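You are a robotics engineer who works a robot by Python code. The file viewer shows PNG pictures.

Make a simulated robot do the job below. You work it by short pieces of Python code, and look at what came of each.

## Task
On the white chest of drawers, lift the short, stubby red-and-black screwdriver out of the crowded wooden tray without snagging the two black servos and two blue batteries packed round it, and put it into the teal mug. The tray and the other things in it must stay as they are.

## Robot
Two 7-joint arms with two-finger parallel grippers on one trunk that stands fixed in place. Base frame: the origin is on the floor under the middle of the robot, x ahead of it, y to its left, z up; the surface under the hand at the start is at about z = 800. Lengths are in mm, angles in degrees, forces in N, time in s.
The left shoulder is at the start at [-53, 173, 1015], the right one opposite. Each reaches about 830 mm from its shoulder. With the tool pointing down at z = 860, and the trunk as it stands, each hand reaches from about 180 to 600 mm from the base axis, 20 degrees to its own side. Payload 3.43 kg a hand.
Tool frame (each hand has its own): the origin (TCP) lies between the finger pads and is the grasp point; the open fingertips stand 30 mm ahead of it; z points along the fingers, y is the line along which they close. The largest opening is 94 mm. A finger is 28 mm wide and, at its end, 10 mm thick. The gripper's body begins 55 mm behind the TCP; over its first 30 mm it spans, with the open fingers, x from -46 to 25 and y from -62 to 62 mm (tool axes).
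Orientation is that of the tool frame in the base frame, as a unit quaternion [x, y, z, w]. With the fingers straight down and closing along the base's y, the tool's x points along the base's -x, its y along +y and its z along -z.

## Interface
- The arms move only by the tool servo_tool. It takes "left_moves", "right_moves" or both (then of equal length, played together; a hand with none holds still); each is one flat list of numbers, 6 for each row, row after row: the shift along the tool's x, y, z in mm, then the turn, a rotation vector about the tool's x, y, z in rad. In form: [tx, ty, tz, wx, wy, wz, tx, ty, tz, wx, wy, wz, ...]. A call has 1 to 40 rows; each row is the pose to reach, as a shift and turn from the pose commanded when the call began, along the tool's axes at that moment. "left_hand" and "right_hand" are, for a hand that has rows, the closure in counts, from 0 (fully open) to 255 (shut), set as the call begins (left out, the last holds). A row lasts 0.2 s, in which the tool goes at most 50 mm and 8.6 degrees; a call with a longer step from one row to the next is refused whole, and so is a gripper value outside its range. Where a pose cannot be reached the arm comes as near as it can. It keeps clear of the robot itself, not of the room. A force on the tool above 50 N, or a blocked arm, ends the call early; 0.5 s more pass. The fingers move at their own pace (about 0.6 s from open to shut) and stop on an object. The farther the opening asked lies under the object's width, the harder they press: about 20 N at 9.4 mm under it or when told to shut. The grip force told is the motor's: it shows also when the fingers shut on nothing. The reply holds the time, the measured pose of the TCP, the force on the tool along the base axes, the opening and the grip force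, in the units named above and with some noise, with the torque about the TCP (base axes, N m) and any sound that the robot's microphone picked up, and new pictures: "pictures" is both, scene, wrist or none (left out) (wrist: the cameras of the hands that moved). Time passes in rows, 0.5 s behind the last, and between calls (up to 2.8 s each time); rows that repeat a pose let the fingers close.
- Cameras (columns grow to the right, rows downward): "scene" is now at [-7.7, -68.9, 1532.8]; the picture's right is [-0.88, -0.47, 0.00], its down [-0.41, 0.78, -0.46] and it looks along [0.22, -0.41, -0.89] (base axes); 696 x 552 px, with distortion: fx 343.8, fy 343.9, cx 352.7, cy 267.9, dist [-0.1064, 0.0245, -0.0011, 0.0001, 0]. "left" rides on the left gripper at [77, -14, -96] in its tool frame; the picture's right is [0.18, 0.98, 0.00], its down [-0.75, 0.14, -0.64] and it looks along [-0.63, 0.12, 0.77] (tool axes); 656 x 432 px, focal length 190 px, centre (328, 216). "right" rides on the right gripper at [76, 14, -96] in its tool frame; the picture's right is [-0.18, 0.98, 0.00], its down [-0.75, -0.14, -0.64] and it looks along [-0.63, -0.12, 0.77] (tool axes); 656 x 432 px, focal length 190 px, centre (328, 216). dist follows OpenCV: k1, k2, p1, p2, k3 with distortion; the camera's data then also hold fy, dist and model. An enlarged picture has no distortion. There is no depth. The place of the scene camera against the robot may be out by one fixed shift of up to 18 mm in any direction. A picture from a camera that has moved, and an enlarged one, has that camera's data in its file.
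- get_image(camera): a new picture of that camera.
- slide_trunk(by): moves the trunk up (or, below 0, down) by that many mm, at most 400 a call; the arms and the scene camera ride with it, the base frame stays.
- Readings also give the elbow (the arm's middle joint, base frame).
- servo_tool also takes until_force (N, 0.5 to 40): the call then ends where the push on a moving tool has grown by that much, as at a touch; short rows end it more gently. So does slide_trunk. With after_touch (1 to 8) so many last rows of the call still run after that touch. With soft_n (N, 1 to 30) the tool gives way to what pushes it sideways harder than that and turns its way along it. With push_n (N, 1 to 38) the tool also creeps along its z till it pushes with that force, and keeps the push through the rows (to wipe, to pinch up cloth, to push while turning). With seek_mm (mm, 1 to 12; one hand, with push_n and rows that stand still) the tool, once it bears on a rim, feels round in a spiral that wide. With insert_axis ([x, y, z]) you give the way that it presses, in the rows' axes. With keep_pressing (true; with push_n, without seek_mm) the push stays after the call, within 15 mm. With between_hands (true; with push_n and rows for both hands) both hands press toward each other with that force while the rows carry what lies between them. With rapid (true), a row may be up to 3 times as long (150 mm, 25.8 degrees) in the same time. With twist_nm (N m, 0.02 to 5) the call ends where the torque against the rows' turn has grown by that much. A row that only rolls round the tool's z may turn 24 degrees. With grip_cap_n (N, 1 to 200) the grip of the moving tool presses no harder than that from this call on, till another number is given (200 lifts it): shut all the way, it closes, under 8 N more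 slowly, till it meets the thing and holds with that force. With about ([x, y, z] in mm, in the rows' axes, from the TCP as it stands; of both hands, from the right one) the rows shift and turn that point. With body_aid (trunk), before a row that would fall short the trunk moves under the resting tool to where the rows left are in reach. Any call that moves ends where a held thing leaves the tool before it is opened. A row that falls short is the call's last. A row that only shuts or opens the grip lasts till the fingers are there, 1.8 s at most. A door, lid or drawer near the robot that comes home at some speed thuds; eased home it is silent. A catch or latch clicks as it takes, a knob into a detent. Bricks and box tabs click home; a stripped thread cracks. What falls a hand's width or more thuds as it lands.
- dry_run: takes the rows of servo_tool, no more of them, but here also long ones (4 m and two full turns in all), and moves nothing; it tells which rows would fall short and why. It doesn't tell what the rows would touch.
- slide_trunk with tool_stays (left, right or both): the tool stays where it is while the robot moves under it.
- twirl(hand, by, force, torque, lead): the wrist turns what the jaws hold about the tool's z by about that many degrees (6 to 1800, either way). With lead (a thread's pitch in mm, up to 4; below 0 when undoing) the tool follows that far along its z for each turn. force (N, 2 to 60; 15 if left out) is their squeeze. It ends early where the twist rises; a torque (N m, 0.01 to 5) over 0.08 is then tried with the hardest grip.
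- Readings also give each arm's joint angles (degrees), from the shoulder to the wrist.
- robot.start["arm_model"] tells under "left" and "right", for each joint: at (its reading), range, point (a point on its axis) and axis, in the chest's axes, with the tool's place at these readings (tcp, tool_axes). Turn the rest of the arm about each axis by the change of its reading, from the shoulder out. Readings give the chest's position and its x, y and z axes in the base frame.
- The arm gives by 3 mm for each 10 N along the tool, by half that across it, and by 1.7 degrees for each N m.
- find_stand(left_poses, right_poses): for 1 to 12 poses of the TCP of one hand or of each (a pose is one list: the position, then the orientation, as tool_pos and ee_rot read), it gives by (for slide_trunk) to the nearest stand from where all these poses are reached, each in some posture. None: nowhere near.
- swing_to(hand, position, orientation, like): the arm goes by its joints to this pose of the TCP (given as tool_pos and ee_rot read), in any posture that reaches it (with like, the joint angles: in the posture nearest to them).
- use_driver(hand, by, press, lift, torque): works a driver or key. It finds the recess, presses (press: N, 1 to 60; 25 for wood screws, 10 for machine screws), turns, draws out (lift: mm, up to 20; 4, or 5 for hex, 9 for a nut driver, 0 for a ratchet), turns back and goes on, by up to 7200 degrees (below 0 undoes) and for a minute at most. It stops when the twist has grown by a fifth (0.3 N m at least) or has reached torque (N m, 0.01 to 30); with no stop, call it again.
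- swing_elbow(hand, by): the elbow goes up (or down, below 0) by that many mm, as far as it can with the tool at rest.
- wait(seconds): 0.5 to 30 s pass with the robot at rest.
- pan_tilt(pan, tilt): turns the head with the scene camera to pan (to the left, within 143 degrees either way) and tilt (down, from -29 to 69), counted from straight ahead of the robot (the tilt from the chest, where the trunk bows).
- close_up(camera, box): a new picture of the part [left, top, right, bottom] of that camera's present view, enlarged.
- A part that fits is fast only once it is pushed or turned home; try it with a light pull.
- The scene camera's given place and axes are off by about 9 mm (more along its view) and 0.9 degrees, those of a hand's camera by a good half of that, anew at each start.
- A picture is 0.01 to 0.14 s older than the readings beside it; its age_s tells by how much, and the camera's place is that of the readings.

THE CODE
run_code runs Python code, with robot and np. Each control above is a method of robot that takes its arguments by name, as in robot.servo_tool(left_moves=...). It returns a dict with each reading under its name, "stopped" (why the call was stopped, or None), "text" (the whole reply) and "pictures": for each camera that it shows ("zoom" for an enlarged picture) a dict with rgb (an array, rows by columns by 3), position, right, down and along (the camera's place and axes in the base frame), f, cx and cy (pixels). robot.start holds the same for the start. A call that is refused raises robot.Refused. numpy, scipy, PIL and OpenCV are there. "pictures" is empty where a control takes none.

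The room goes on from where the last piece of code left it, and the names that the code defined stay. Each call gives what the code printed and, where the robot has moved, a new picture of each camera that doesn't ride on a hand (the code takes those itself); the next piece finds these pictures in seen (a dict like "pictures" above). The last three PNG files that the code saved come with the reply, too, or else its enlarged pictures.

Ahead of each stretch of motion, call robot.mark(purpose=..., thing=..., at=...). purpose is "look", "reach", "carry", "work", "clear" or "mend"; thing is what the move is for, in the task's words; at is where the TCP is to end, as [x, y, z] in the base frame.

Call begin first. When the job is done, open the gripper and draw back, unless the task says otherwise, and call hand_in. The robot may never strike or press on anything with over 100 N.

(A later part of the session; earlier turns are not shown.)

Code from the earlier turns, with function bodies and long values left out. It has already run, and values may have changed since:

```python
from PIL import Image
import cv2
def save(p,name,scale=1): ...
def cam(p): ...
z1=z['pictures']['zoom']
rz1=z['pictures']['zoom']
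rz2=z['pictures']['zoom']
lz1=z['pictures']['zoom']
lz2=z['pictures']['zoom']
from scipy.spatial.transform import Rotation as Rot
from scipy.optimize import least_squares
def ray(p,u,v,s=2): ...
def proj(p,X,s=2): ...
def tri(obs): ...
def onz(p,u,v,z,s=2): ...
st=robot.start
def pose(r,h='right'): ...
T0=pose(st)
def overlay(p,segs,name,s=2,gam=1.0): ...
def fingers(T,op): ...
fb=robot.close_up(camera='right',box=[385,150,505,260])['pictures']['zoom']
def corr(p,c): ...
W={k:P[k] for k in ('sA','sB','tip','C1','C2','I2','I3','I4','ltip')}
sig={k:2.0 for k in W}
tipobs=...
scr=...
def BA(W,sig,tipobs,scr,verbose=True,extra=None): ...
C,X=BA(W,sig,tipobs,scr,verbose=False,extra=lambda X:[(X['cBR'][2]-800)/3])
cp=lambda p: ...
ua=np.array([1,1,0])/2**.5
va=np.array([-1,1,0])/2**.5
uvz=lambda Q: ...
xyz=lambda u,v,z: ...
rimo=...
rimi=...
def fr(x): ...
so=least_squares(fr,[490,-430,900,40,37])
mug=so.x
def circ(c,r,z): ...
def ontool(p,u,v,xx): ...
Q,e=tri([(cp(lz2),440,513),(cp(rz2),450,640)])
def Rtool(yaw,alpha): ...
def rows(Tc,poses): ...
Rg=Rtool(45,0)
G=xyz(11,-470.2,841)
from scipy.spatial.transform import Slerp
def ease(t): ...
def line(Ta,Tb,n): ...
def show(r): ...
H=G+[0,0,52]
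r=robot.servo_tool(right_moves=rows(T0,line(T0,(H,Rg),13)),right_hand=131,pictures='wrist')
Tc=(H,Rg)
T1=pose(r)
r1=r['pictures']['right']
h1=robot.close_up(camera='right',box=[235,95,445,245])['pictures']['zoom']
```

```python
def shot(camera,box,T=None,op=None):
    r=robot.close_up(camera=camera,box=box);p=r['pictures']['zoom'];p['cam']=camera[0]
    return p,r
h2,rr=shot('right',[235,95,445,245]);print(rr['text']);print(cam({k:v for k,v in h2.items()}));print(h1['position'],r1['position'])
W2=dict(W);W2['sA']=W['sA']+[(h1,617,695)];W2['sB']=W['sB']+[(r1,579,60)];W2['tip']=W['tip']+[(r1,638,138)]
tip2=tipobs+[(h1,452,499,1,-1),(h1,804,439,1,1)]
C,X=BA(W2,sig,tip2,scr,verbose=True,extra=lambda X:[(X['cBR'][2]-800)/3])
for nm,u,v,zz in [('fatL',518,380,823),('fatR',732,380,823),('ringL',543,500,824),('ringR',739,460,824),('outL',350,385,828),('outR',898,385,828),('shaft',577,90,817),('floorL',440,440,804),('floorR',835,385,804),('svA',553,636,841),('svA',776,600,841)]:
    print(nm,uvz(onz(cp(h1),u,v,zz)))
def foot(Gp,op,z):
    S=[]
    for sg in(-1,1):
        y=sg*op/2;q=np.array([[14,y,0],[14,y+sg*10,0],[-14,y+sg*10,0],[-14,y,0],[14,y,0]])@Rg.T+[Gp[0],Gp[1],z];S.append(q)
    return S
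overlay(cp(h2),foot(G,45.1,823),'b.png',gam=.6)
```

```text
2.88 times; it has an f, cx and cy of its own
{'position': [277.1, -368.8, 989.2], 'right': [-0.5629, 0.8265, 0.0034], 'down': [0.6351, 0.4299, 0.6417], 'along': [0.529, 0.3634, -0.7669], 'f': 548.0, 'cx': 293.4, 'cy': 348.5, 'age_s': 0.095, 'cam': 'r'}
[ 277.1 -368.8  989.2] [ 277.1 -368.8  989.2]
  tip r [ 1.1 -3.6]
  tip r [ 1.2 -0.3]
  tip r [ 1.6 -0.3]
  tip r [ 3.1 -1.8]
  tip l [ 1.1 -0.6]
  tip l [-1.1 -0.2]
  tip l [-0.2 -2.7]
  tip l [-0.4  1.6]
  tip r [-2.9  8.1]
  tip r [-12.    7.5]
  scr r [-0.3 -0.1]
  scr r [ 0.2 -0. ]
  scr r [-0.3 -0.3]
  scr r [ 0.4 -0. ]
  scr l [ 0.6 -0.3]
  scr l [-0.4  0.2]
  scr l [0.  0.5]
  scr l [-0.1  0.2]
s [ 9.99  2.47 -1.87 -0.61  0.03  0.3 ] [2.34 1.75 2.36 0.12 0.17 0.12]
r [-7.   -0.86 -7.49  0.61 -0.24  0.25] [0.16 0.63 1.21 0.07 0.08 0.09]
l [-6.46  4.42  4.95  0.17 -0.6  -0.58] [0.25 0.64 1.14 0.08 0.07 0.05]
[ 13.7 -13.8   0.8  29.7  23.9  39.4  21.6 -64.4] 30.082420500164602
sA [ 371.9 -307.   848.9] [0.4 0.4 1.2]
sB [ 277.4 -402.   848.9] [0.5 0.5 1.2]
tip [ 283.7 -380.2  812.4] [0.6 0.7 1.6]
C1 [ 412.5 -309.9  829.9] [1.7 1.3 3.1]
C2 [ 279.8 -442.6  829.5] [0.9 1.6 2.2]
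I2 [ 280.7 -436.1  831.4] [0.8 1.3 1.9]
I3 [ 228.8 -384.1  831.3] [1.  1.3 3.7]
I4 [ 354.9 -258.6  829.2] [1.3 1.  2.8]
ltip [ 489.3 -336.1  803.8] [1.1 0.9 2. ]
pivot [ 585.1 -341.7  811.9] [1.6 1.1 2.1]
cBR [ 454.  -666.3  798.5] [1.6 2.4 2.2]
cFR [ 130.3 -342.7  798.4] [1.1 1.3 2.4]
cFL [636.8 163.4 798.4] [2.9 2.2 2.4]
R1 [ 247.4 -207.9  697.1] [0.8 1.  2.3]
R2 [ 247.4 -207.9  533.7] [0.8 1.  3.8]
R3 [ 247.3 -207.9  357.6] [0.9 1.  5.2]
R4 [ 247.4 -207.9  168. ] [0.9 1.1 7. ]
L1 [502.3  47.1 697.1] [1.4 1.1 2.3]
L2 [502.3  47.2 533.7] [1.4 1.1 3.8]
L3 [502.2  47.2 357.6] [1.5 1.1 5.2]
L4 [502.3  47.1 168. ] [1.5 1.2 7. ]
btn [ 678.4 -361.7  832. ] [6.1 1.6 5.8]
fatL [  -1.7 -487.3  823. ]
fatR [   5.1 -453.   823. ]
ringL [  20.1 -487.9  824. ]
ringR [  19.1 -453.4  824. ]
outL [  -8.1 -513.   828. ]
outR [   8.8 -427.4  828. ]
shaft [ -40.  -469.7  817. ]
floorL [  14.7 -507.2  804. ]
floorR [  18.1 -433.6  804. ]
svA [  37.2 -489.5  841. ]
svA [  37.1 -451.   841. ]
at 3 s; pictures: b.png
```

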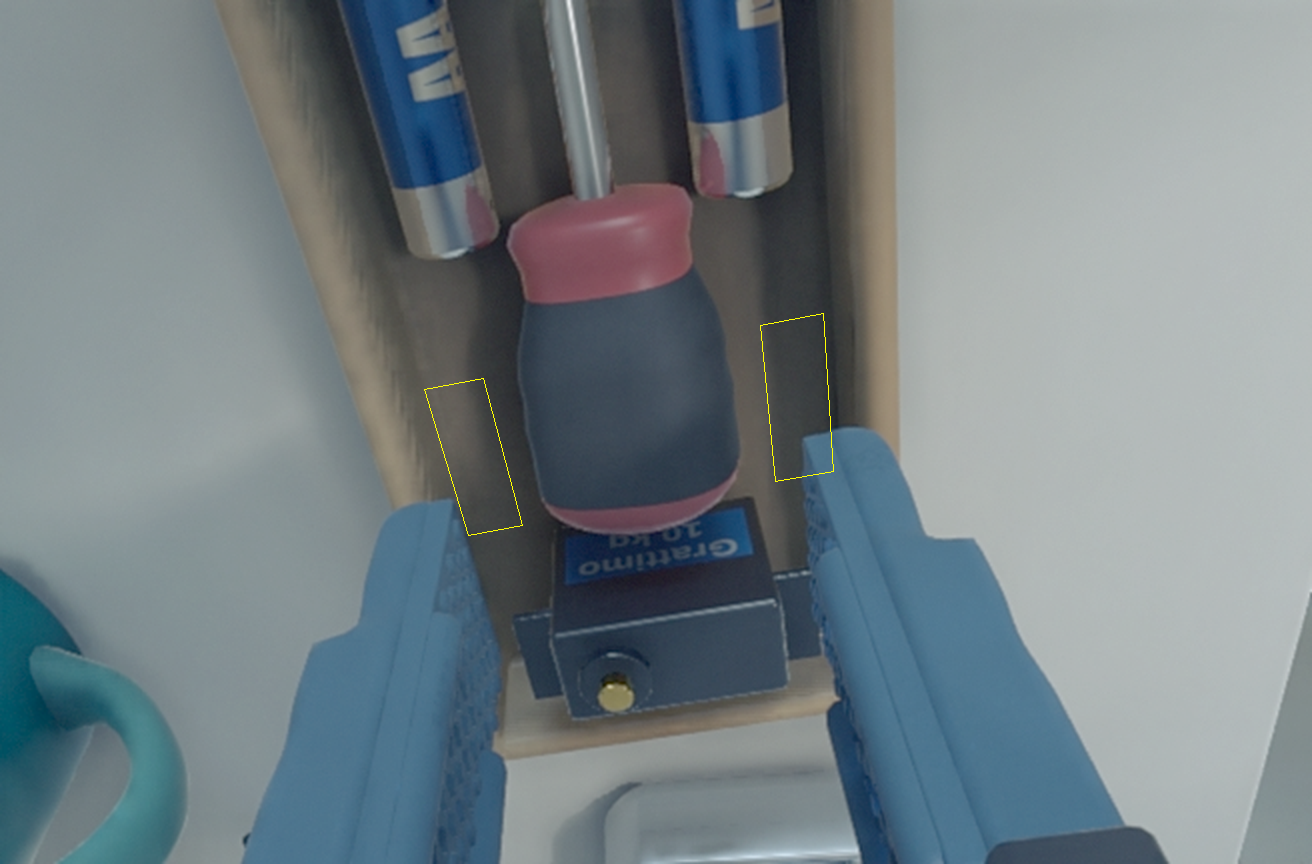

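```python
G=xyz(10.5,-469.9,841.5)
robot.mark(purpose='reach',thing='stubby red-and-black screwdriver',at=G.tolist())
r=robot.servo_tool(right_moves=rows(Tc,[(Tc[0]+(G-Tc[0])*i/11,Rg) for i in range(1,12)]),until_force=4,pictures='wrist')
show(r);print(uvz(pose(r)[0]))
p=r['pictures']['right'];p['cam']='r';overlay(p,[],'a.png',gam=.6)
if r['stopped'] is None:
    Tc=(G,Rg)
    r=robot.servo_tool(right_moves=[0]*6,right_hand=255,grip_cap_n=15,pictures='wrist')
    show(r);print(uvz(pose(r)[0]))
g1,_=shot('right',[215,45,465,265]);g1['T']=Tc;overlay(g1,[],'b.png',gam=.6)
g2,_=shot('scene',[225,200,345,300]);overlay(g2,[],'c.png',gam=.7)
```

```text
None {'time': 6.0, 'right_tool_pos': [340.1, -324.7, 841.7], 'right_ee_rot': [-0.383, 0.924, 0.001, -0.001], 'right_ft_force': [0.7, -0.6, -0.4], 'right_ft_torque': [0.02, 0.01, 0.0], 'right_opening': 45.1, 'right_gripper_force': 0.0, 'right_joint angles': [20.9, 21.0, 5.3, 107.7, -28.7, 41.8, -42.5], 'right_elbow': [122.5, -320.1, 1248.1], 'chest position': [-82.8, -1.4, 1018.4]}
[  10.9 -470.1  841.7]
None {'time': 6.8, 'right_tool_pos': [339.9, -324.9, 841.3], 'right_ee_rot': [-0.383, 0.924, 0.001, -0.001], 'right_ft_force': [0.7, 0.3, -0.4], 'right_mean force': [0.24, -0.08, -0.27], 'right_ft_torque': [-0.01, 0.01, -0.05], 'right_opening': 35.2, 'right_gripper_force': 13.4, 'right_joint angles': [20.9, 21.0, 5.3, 107.8, -28.7, 41.7, -42.6], 'right_elbow': [122.5, -320.1, 1248.1], 'chest position': [-82.8, -1.4, 1018.4]}
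[  10.6 -470.1  841.3]
at 7 s; pictures: scene, a.png, b.png, c.png
```

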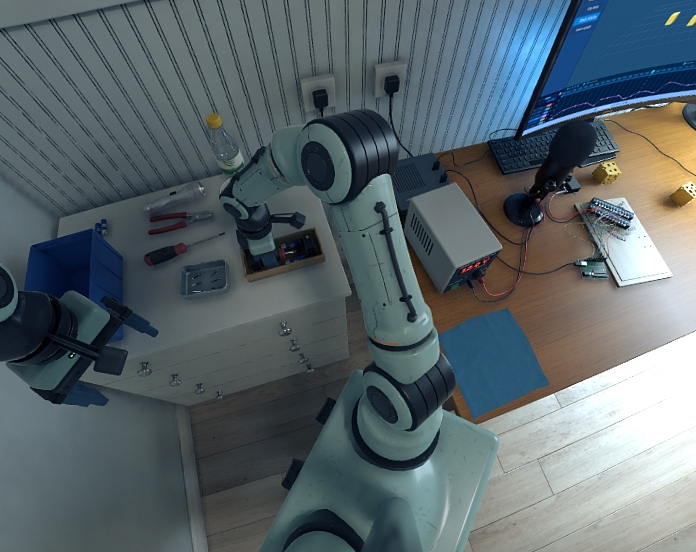

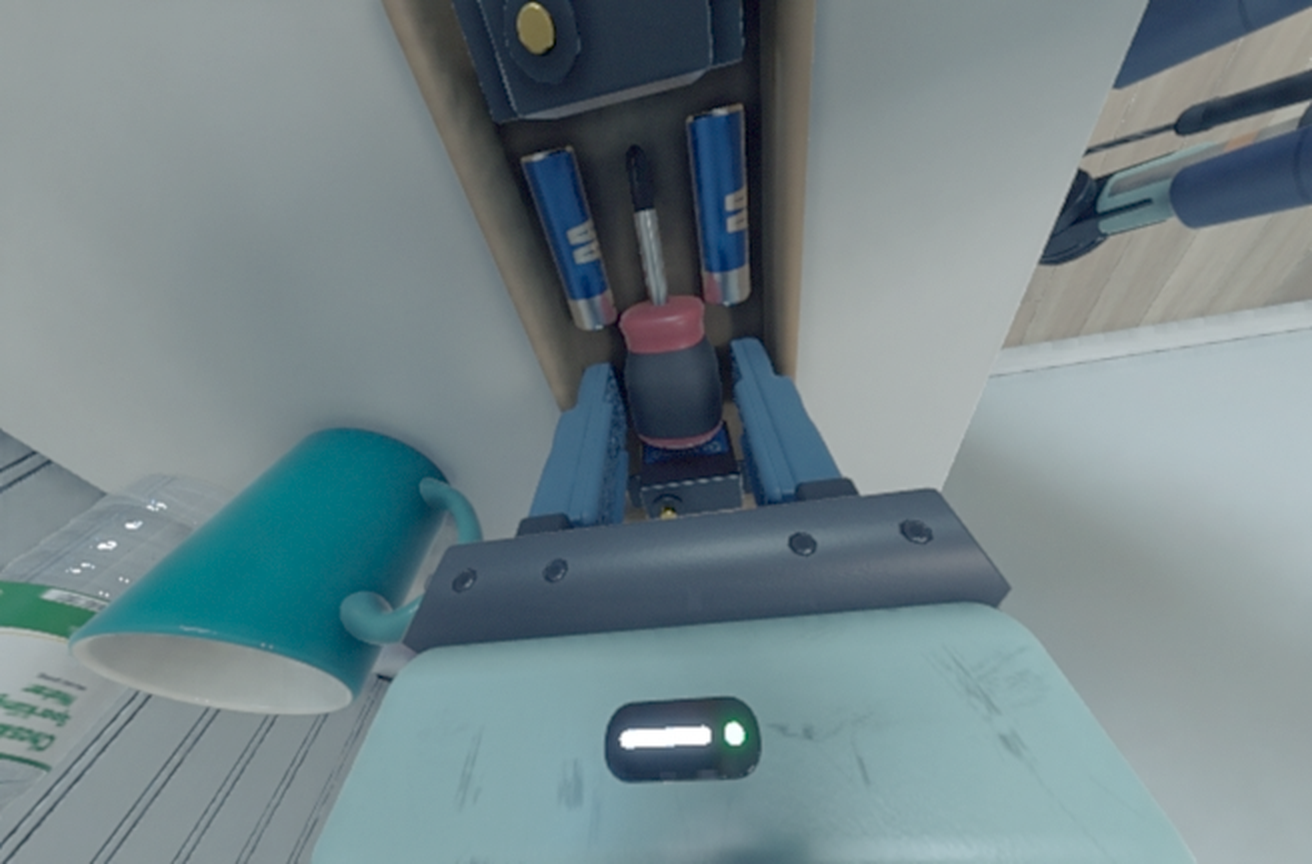

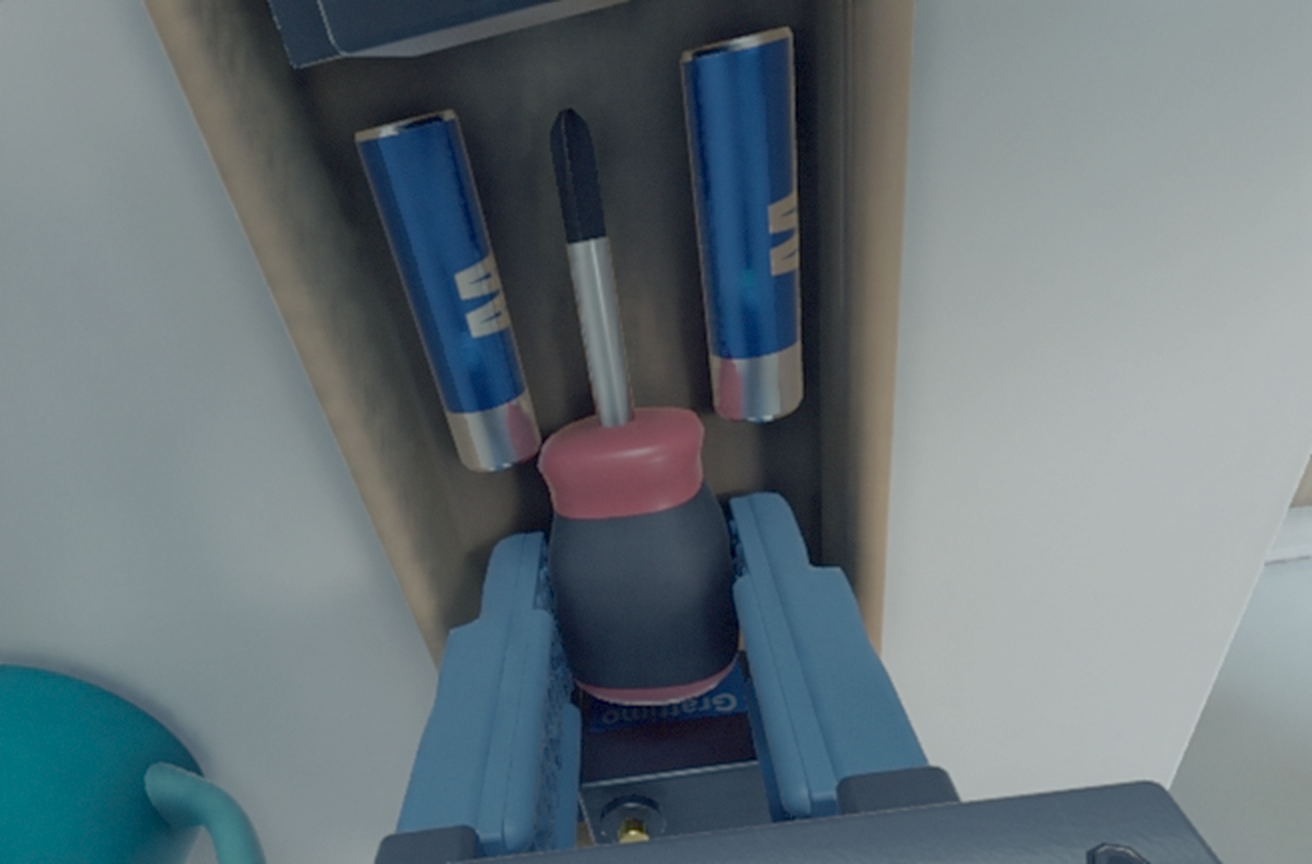

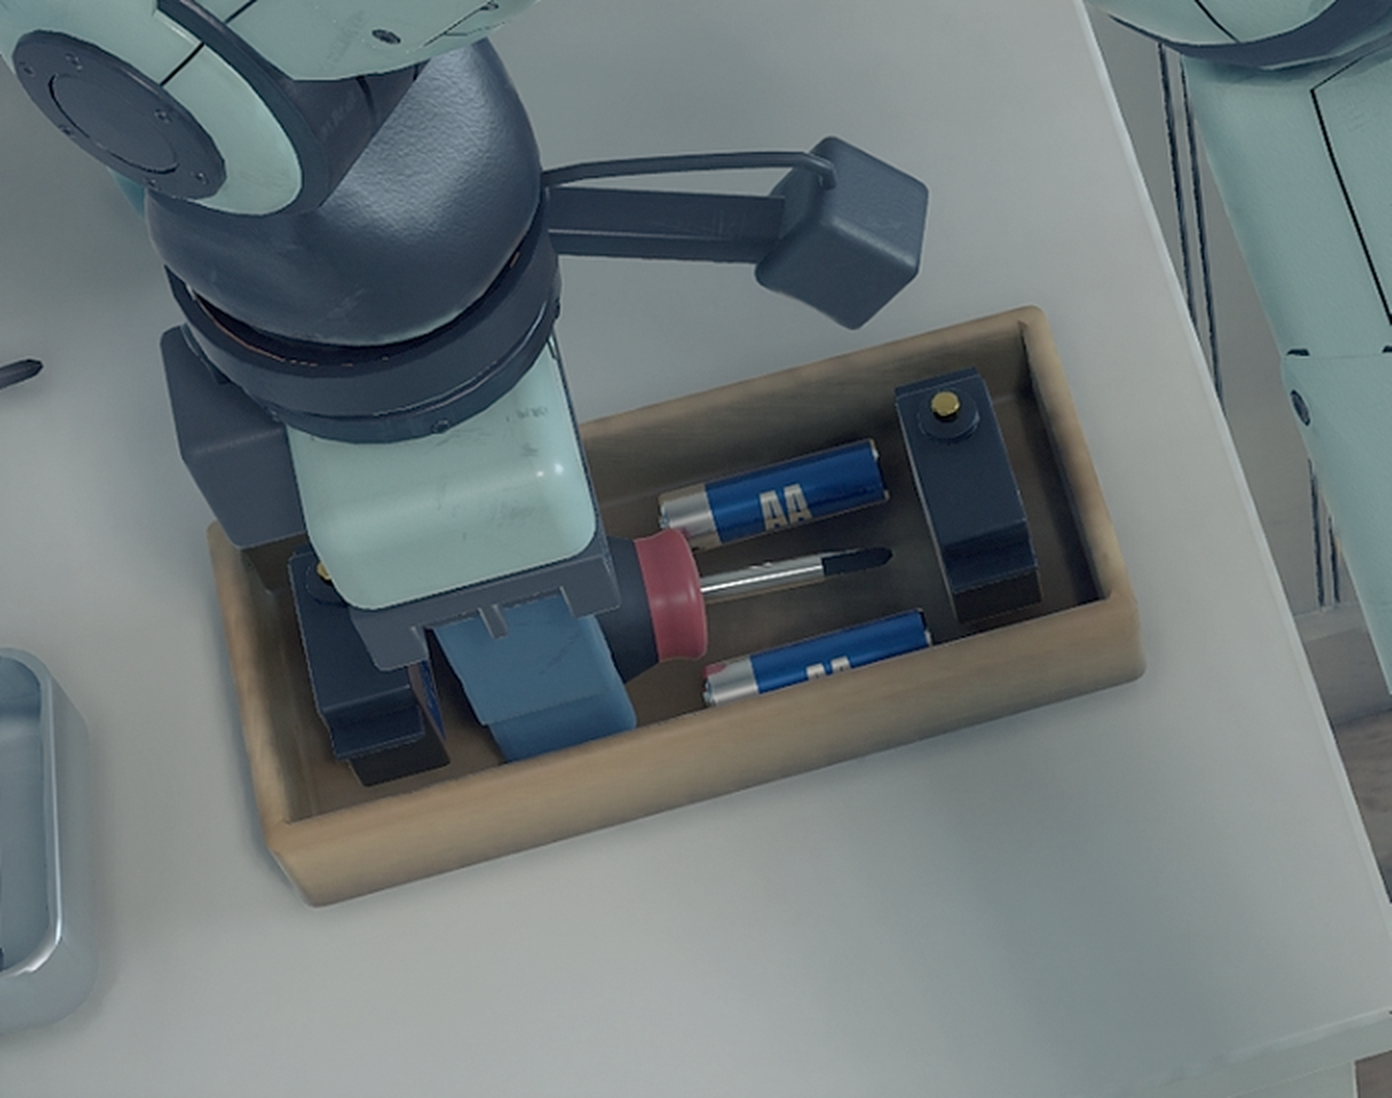

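```python
for nm,p,pts in [('t0',rz1,[((659+630)/2,(341+389)/2),((569+541)/2,(490+538)/2)]),('t3.2',h1,[((688+787)/2,(123+106)/2),((393+485)/2,(188+165)/2)]),('t6.8',g1,[((710+801)/2,(355+342)/2),((445+528)/2,(412+391)/2)])]:
    print(nm,[uvz(onz(cp(p),u,v,811.5)) for u,v in pts])
a=np.concatenate([z1['rgb'][200:370,310:490],g2['rgb'][200:370,310:490]],1)
Image.fromarray(((a/255)**.6*255).astype(np.uint8)).resize((1440,680),Image.LANCZOS).save('a.png')
# arm model IK preview
am=st['arm_model']['right'];Cp=np.array(st['chest position']);Ca=np.array(st['chest axes']).T
def fk(q):
    R=np.eye(3);t=np.zeros(3);pts=[]
    for i in range(7):
        a=np.array(am['axis'][i]);p=np.array(am['point'][i]);pts.append(Ca@(R@p+t)+Cp)
        Ri=Rot.from_rotvec(a/np.linalg.norm(a)*np.radians(q[i]-am['at'][i])).as_matrix()
        t=R@(p-Ri@p)+t;R=R@Ri
    return Ca@(R@np.array(am['tcp'])+t)+Cp,Ca@R@np.array(am['tool_axes']).T,pts
def ik(q,p,R):
    q=np.array(q,float)
    def e(q):
        a,B,_=fk(q);return np.concatenate([p-a,200*Rot.from_matrix(R@B.T).as_rotvec()])
    for _ in range(10):
        e0=e(q);J=np.array([(e0-e(q+.01*np.eye(7)[i]))/.01 for i in range(7)]).T
        q+=np.linalg.pinv(J)@e0
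    return q
qg=r['right_joint angles'];print(fk(qg)[0],fk(qg)[2][3])
for yaw in (30,15,0):
    Rm=Rtool(yaw,70);M=np.array([mug[0],mug[1],914])-Rm[:,2]*15
    q=qg
    for pp in line(Tc,(G+[0,0,80],Rg),4)+line((G+[0,0,80],Rg),(M+[0,0,80],Rm),10): q=ik(q,*pp)
    print(yaw,q,fk(q)[2][3],fk(q)[2][5])
    for pp in line((M+[0,0,80],Rm),(M,Rm),4): q=ik(q,*pp)
    print(yaw,q,fk(q)[2][3],fk(q)[2][5],uvz(fk(q)[2][5]))
```

```text
t0 [array([ -31.9, -446.9,  811.5]), array([ -31.9, -493.4,  811.5])]
t3.2 [array([ -31.2, -446.9,  811.5]), array([ -31.5, -493.3,  811.5])]
t6.8 [array([ -30.2, -447.1,  811.5]), array([ -30.1, -494. ,  811.5])]
[ 339.8 -326.6  840. ] [ 119.5 -320.6 1247.3]
30 [  58.4   24.8   25.7   87.    65.6   50.4 -120. ] [  74.2 -394.6 1216.3] [ 303.7 -519.4 1069.3]
30 [  59.4   34.1   26.2   87.7   68.4   47.5 -131.2] [  88.3 -420.3 1172.6] [ 303.7 -519.4  989.2] [-152.6 -582.   989.2]
15 [  59.9   18.3   28.6  100.8   88.5   36.  -134.8] [  58.8 -374.8 1244.1] [ 283.  -469.6 1069.2]
15 [  60.4   28.8   28.4  101.5   96.9   36.1 -151.5] [  77.5 -407.9 1198.5] [ 283.  -469.6  989.2] [-131.9 -532.1  989.2]
0 [  59.6   14.3   32.8  110.7  127.8   26.8 -164.5] [  52.3 -358.4 1260.3] [ 275.9 -416.  1069.2]
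0 [  56.3   25.3   27.8  111.4  136.2   34.2 -179.9] [  80.9 -391.4 1215.4] [ 275.9 -416.   989.2] [ -99.1 -489.3  989.2]
at 7 s; pictures: a.png
```

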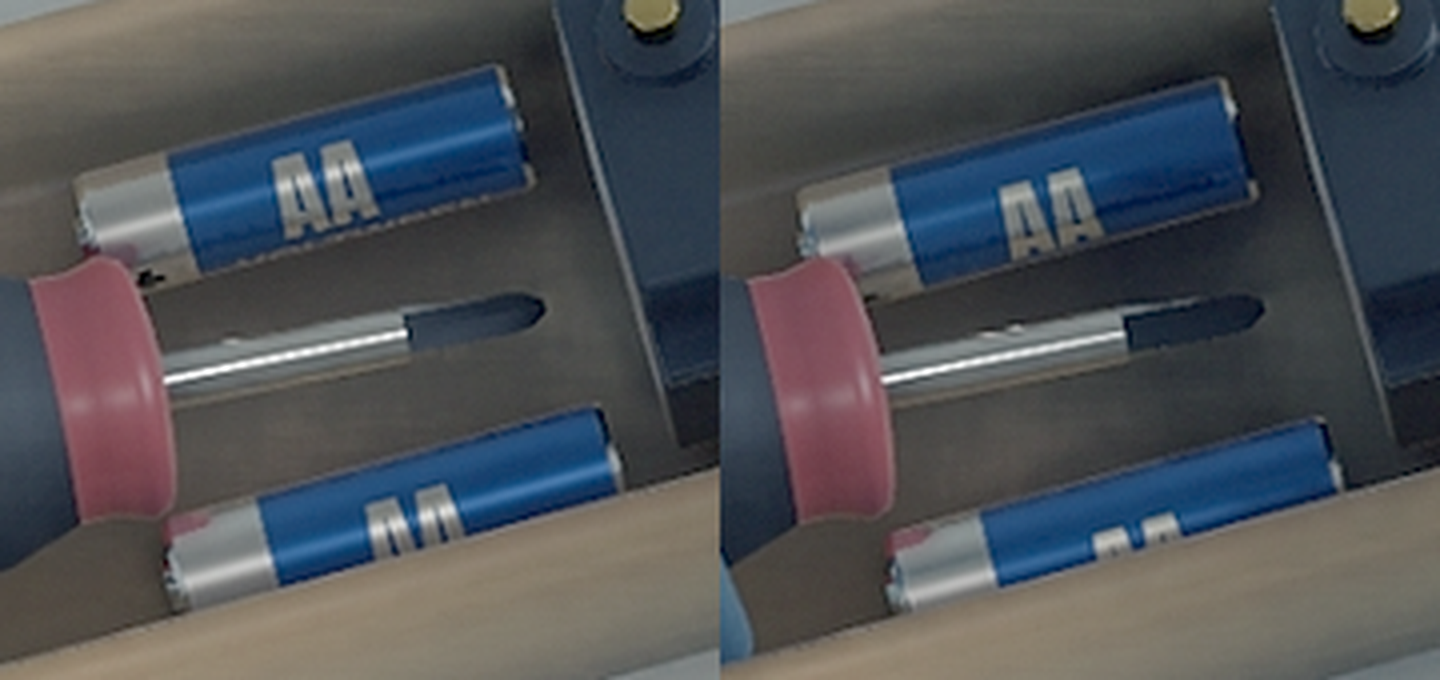

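```python
rimo2=rimo+[(r1,221,516),(r1,423,567),(r1,365,593),(r1,290,579)]
def fr(x):
    out=[]
    for p,u,v in rimo2:
        uv=proj(cp(p),np.array([[x[0]+x[3]*np.cos(t),x[1]+x[3]*np.sin(t),x[2]] for t in np.linspace(0,2*np.pi,400)])).astype(np.float32)
        out.append(cv2.pointPolygonTest(uv,(float(u),float(v)),True)/p['f']*300)
    return out
so=least_squares(fr,mug[:4],diff_step=1e-4);mug2=so.x;print(mug2,so.fun)
yaw=30;Rm=Rtool(yaw,70);hd=np.array([np.cos(np.radians(yaw)),np.sin(np.radians(yaw)),0])
M=np.array([mug2[0],mug2[1],mug2[2]+19.5])-hd*14;MH=M+[0,0,88]
from scipy.interpolate import BPoly
def bez(P,t): return BPoly(np.array(P)[:,None,:],[0,1])(t)
path=[(G+[0,0,d],Rg) for d in (3,10,21,35,52)]
A=path[-1][0];sl=Slerp([0,1],Rot.from_matrix([Rg,Rm]));n=15
for i in range(1,n+1):
    t=i/n;s=1-(1-t)**1.5*(1+.7*t)
    path.append((bez([A,A+[0,0,110],MH+[-30,20,45],MH],s),sl(ease(t)).as_matrix()))
tipT=np.array([78,0,29.]);prev=Tc
for pp,R in path:
    tp=pp+R@tipT;cm=pp+R@[105,14,-110]
    print(pp,'step %.0f %.1f'%(np.linalg.norm(pp-prev[0]),np.degrees(Rot.from_matrix(prev[1].T@R).magnitude())),'tip',tp,'r %.0f'%np.linalg.norm(tp[:2]-mug2[:2]),'cam',cm);prev=(pp,R)
print(robot.dry_run(right_moves=rows(Tc,path+[(M,Rm)]))['text'])
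```

```text
[ 481.6 -416.2  895.2   39.1] [-0.1 -0.6  0.3 -1.   0.9  1.2  0.9  1.3  1.4 -0.5 -0.4  1.  -2.5]
[ 339.7 -324.8  844.5] step 3 0.0 tip [ 284.5 -380.   815.5] r 200 cam [ 255.5 -389.2  954.5]
[ 339.7 -324.8  851.5] step 7 0.0 tip [ 284.5 -380.   822.5] r 200 cam [ 255.5 -389.2  961.5]
[ 339.7 -324.8  862.5] step 11 0.0 tip [ 284.5 -380.   833.5] r 200 cam [ 255.5 -389.2  972.5]
[ 339.7 -324.8  876.5] step 14 0.0 tip [ 284.5 -380.   847.5] r 200 cam [ 255.5 -389.2  986.5]
[ 339.7 -324.8  893.5] step 17 0.0 tip [ 284.5 -380.   864.5] r 200 cam [ 255.5 -389.2 1003.5]
[ 340.6 -325.6  911.4] step 18 0.9 tip [ 285.7 -380.3  881.2] r 199 cam [ 254.9 -390.7 1019.8]
[ 343.6 -327.9  929.6] step 19 2.6 tip [ 289.3 -381.3  896.1] r 195 cam [ 253.7 -395.1 1033.1]
[ 348.8 -332.   947.5] step 19 4.0 tip [ 295.8 -383.2  908.9] r 189 cam [ 252.6 -402.2 1043.1]
[ 356.3 -337.8  964.4] step 19 5.1 tip [ 305.4 -386.   919.5] r 179 cam [ 252.7 -411.2 1049.3]
[ 366.  -345.4  979.8] step 20 6.0 tip [ 318.2 -389.6  928. ] r 166 cam [ 254.6 -421.6 1051.3]
[ 377.6 -354.3  993.2] step 20 6.6 tip [ 333.8 -393.7  934.4] r 150 cam [ 258.8 -432.5 1049. ]
[ 390.5 -364.3 1004.3] step 20 7.0 tip [ 351.8 -398.3  938.8] r 131 cam [ 265.5 -443.2 1042.6]
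[ 404.2 -374.9 1012.5] step 19 7.1 tip [ 371.5 -402.9  941.3] r 111 cam [ 274.5 -453.  1032.6]
[ 418.  -385.4 1017.8] step 18 7.0 tip [ 391.7 -407.4  941.9] r 90 cam [ 285.6 -461.4 1019.7]
[ 431.2 -395.4 1020. ] step 17 6.6 tip [ 411.6 -411.5  940.8] r 70 cam [ 297.8 -468.2 1004.9]
[ 443.2 -404.4 1019.5] step 15 6.0 tip [ 429.8 -415.1  938. ] r 52 cam [ 310.3 -473.1  989. ]
[ 453.3 -411.8 1016.4] step 13 5.1 tip [ 445.5 -418.1  933.8] r 36 cam [ 321.9 -476.5  973.2]
[ 461.3 -417.5 1011.7] step 11 4.0 tip [ 457.8 -420.3  928.6] r 24 cam [ 331.6 -478.5  958.8]
[ 466.8 -421.4 1006.4] step 9 2.6 tip [ 466.2 -421.9  923.2] r 16 cam [ 338.6 -479.8  947.5]
[ 469.5 -423.2 1002.7] step 5 0.9 tip [ 470.  -422.9  919.5] r 13 cam [ 341.9 -480.7  941.7]
every row is in reach
at 7 s; pictures: scene
```

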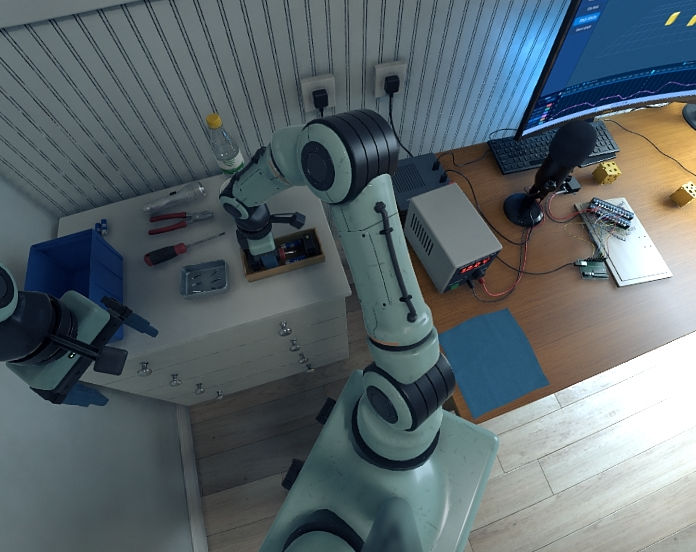

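```python
robot.mark(purpose='carry',thing='stubby red-and-black screwdriver into the teal mug',at=M.tolist())
r=robot.servo_tool(right_moves=rows(Tc,path),pictures='wrist');print(r['text'])
if r['stopped'] is None: Tc=path[-1]
r2=r['pictures']['right'];r2['cam']='r'
overlay(cp(r2),[circ(mug2,mug2[3],mug2[2]),[Tc[0]+Tc[1]@tipT]],'a.png',gam=.7)
m1,_=shot('right',[215,45,465,265]);overlay(m1,[],'b.png',gam=.6)
m2,_=shot('scene',[190,100,345,300]);overlay(cp(m2),[circ(mug2,mug2[3],mug2[2])],'c.png',gam=.7)
```

```text
time: 11.6
left_tool_pos: [297.3, -2.1, 1109.4]
left_ee_rot: [0.0, 1.0, 0.0, 0.0]
left_ft_force: [0.6, 0.1, 1.0]
left_ft_torque: [0.0, -0.01, 0.01]
left_opening: 94.2
left_gripper_force: 0.0
left_joint angles: [-41.9, 15.5, 0.9, 88.8, -20.2, 84.3, 45.1]
left_elbow: [78.0, 200.2, 1311.9]
right_tool_pos: [470.2, -425.5, 1001.8]
right_ee_rot: [-0.21, 0.792, 0.147, 0.554]
right_ft_force: [-0.4, 0.6, -1.0]
right_ft_torque: [0.01, 0.01, -0.03]
right_opening: 35.2
right_gripper_force: 14.0
right_joint angles: [50.8, 23.4, 14.7, 86.8, 70.1, 54.0, -121.4]
right_elbow: [84.8, -382.5, 1223.5]
right joints allow a turn about the tool's z of: [290.0, -50.0]
trunk travel left (down, up): [-291.0, 45.0]
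chest position: [-82.8, -1.4, 1018.4]
chest axes: [[0.9911, 0.0, -0.1332], [0.0, 1.0, 0.0], [0.1332, 0.0, 0.9911]]
head pan, tilt: [-62.2, 62.5]
at 12 s; pictures: scene, a.png, b.png, c.png
```

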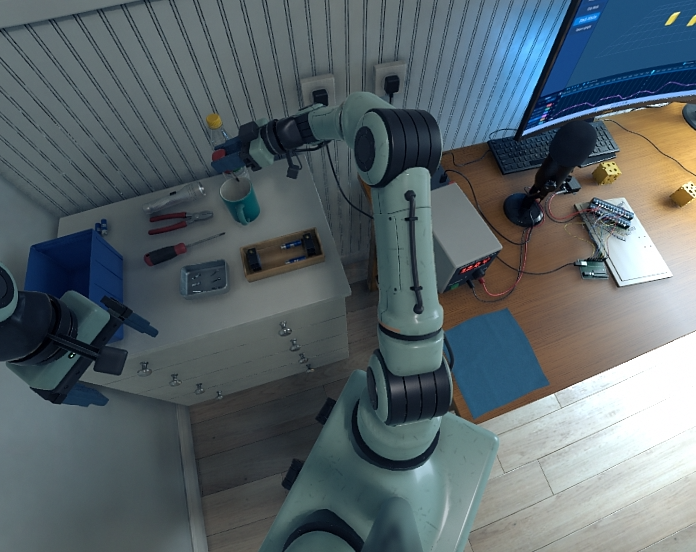

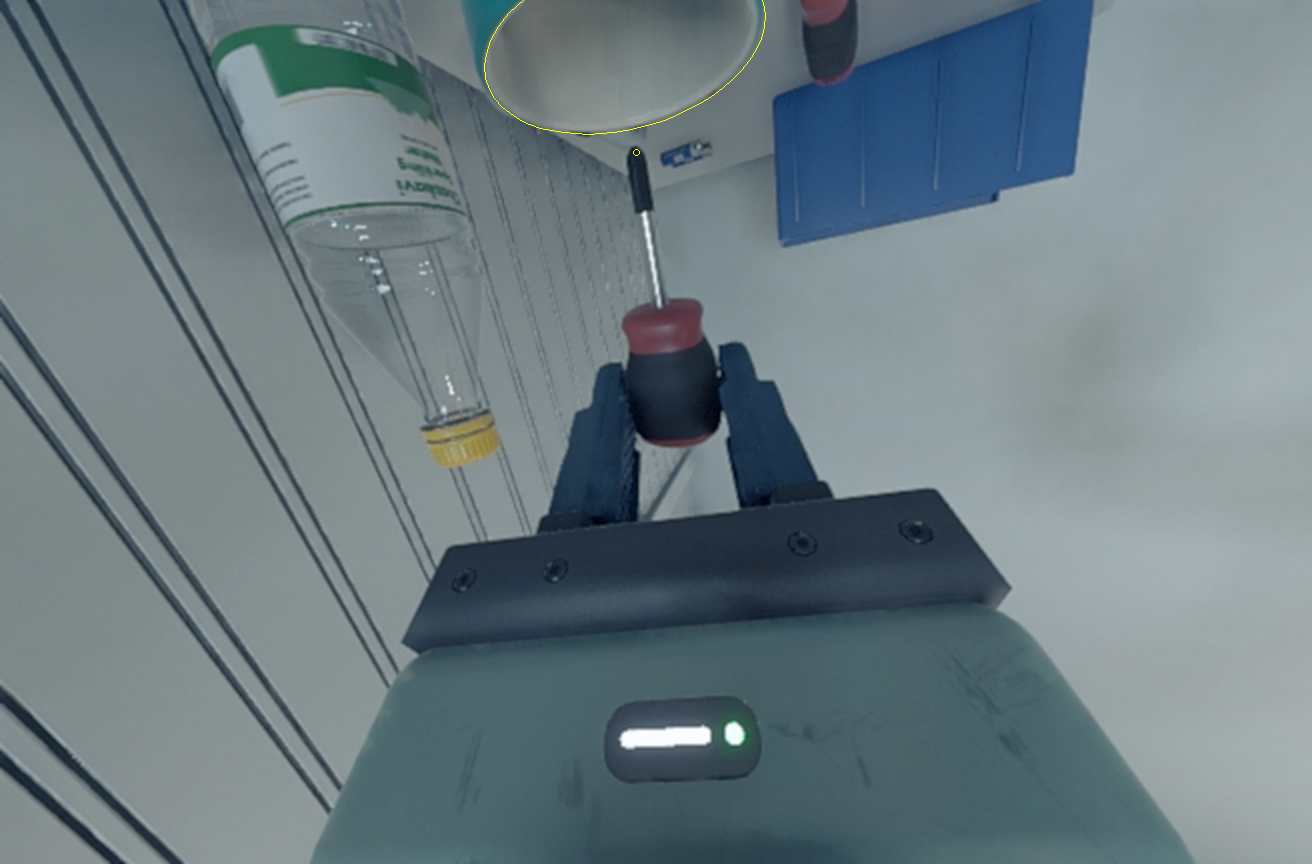

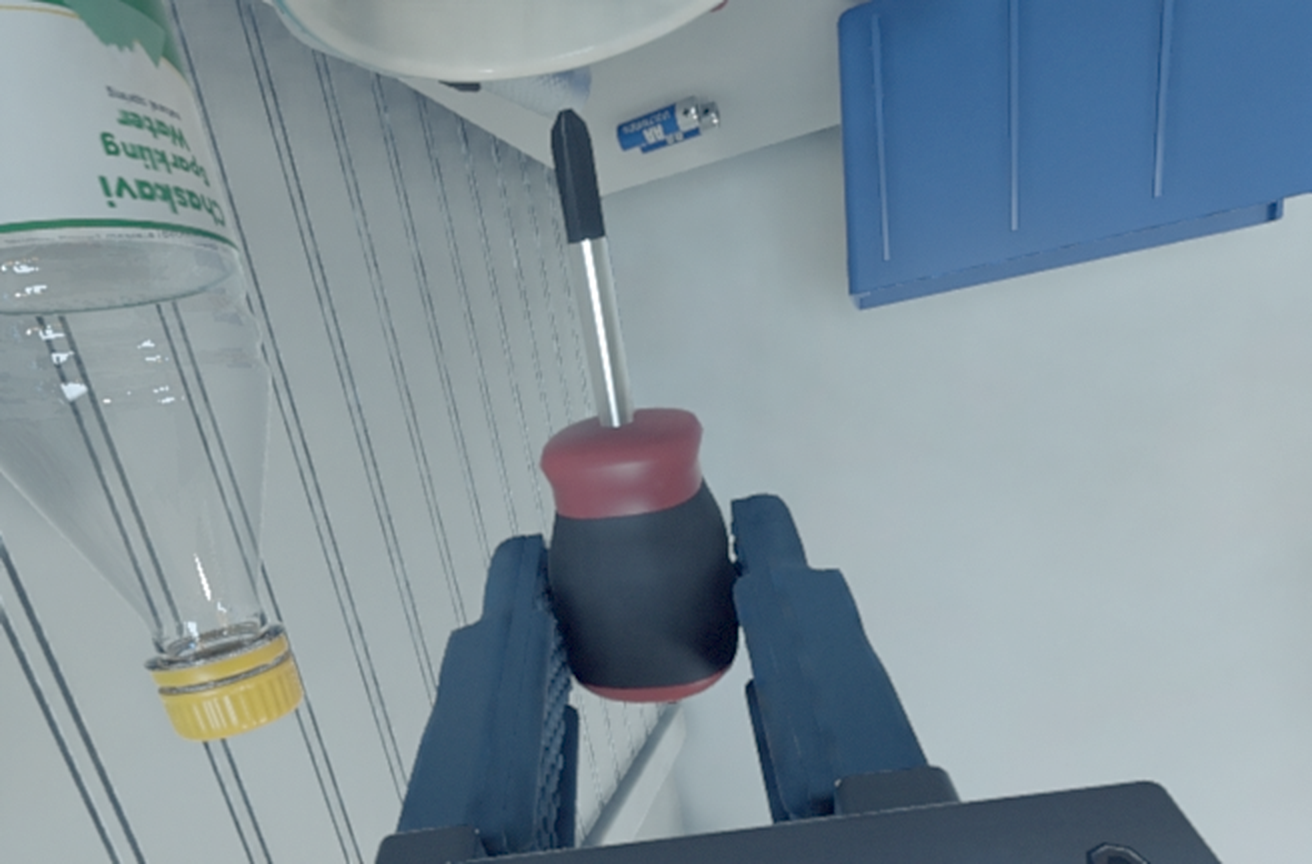

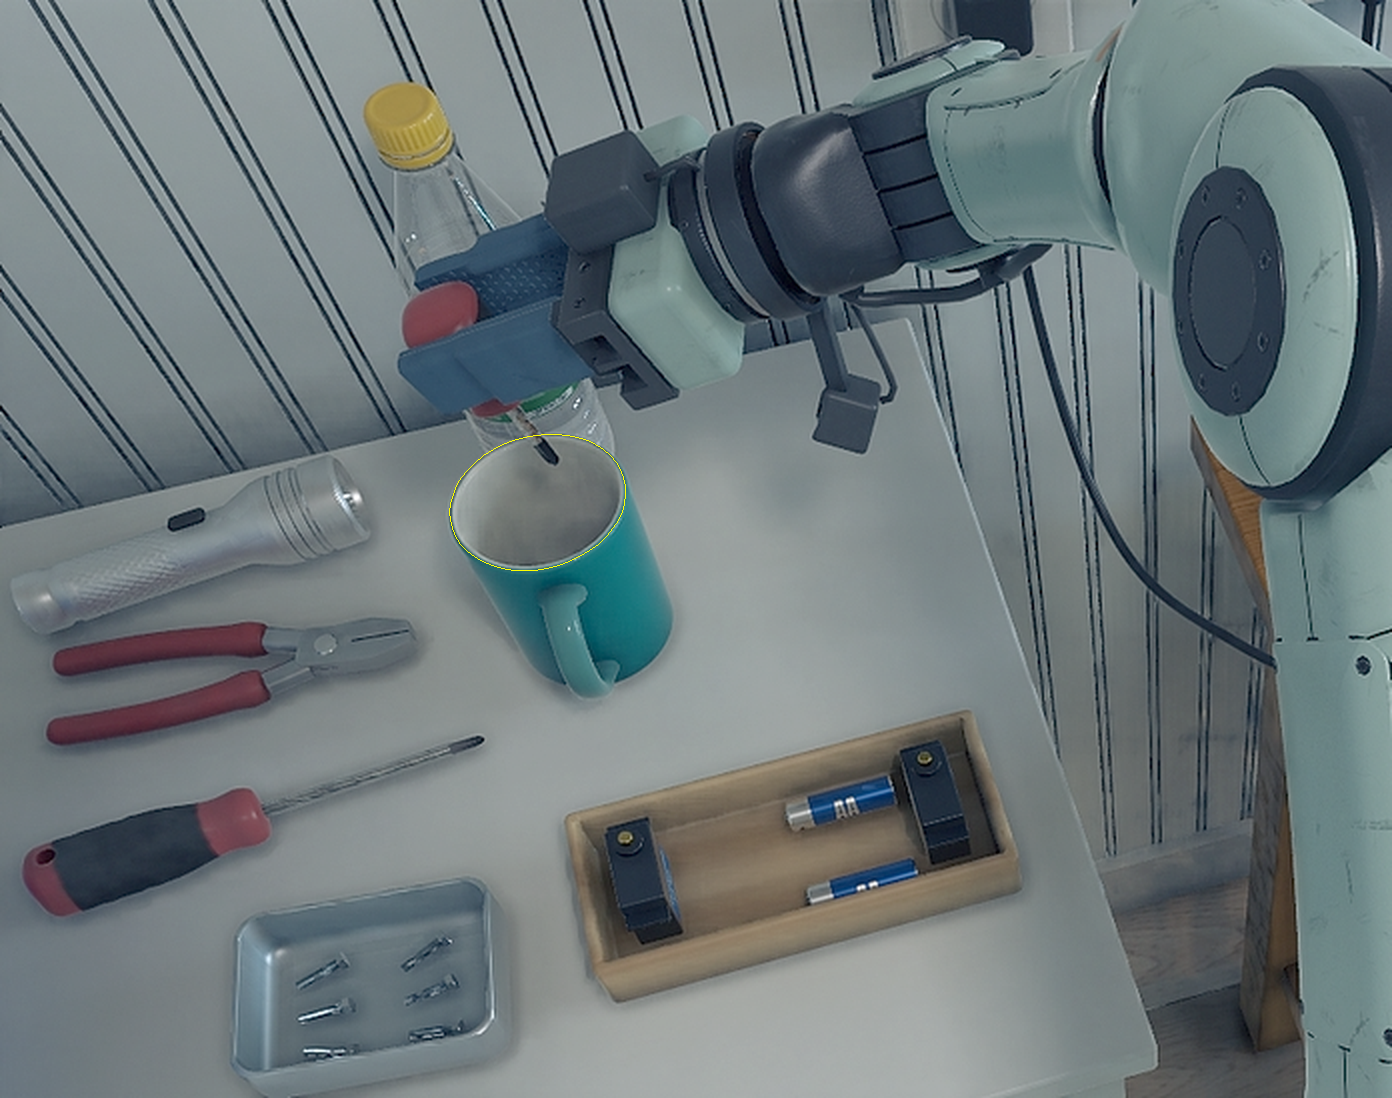

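```python
camT=np.array([76,14,-96.]);est=np.array(r2['position'])-pose(r)[1]@camT
print(est,pose(r)[0],Tc[0])
err=(est+pose(r)[0])/2-Tc[0];M2=M-0.5*err*[1,1,0];print(err,M2)
robot.mark(purpose='carry',thing='stubby red-and-black screwdriver into the teal mug',at=M2.tolist())
r=robot.servo_tool(right_moves=rows(Tc,line(Tc,(M2,Rm),9)),pictures='wrist');show(r)
if r['stopped'] is None: Tc=(M2,Rm)
r3=r['pictures']['right'];r3['cam']='r';overlay(cp(r3),[],'a.png',gam=.7)
m3,_=shot('scene',[195,140,315,240]);overlay(cp(m3),[],'b.png',gam=.7)
m4,_=shot('left',[0,90,200,230]);overlay(cp(m4),[],'c.png',gam=.7)
```

```text
[ 469.3 -425.1 1001.7] [ 470.2 -425.5 1001.8] [ 469.5 -423.2 1002.7]
[ 0.2 -2.  -1. ] [ 469.4 -422.2  914.7]
None {'time': 13.9, 'right_tool_pos': [470.8, -422.1, 914.3], 'right_ee_rot': [-0.21, 0.792, 0.147, 0.554], 'right_ft_force': [0.1, -0.4, -0.1], 'right_ft_torque': [0.0, 0.04, -0.05], 'right_opening': 35.2, 'right_gripper_force': 14.1, 'right_joint angles': [54.1, 33.4, 17.9, 87.6, 73.1, 50.7, -133.3], 'right_elbow': [102.6, -410.0, 1177.5], 'chest position': [-82.9, -1.5, 1018.2]}
at 14 s; pictures: scene, a.png, b.png, c.png
```

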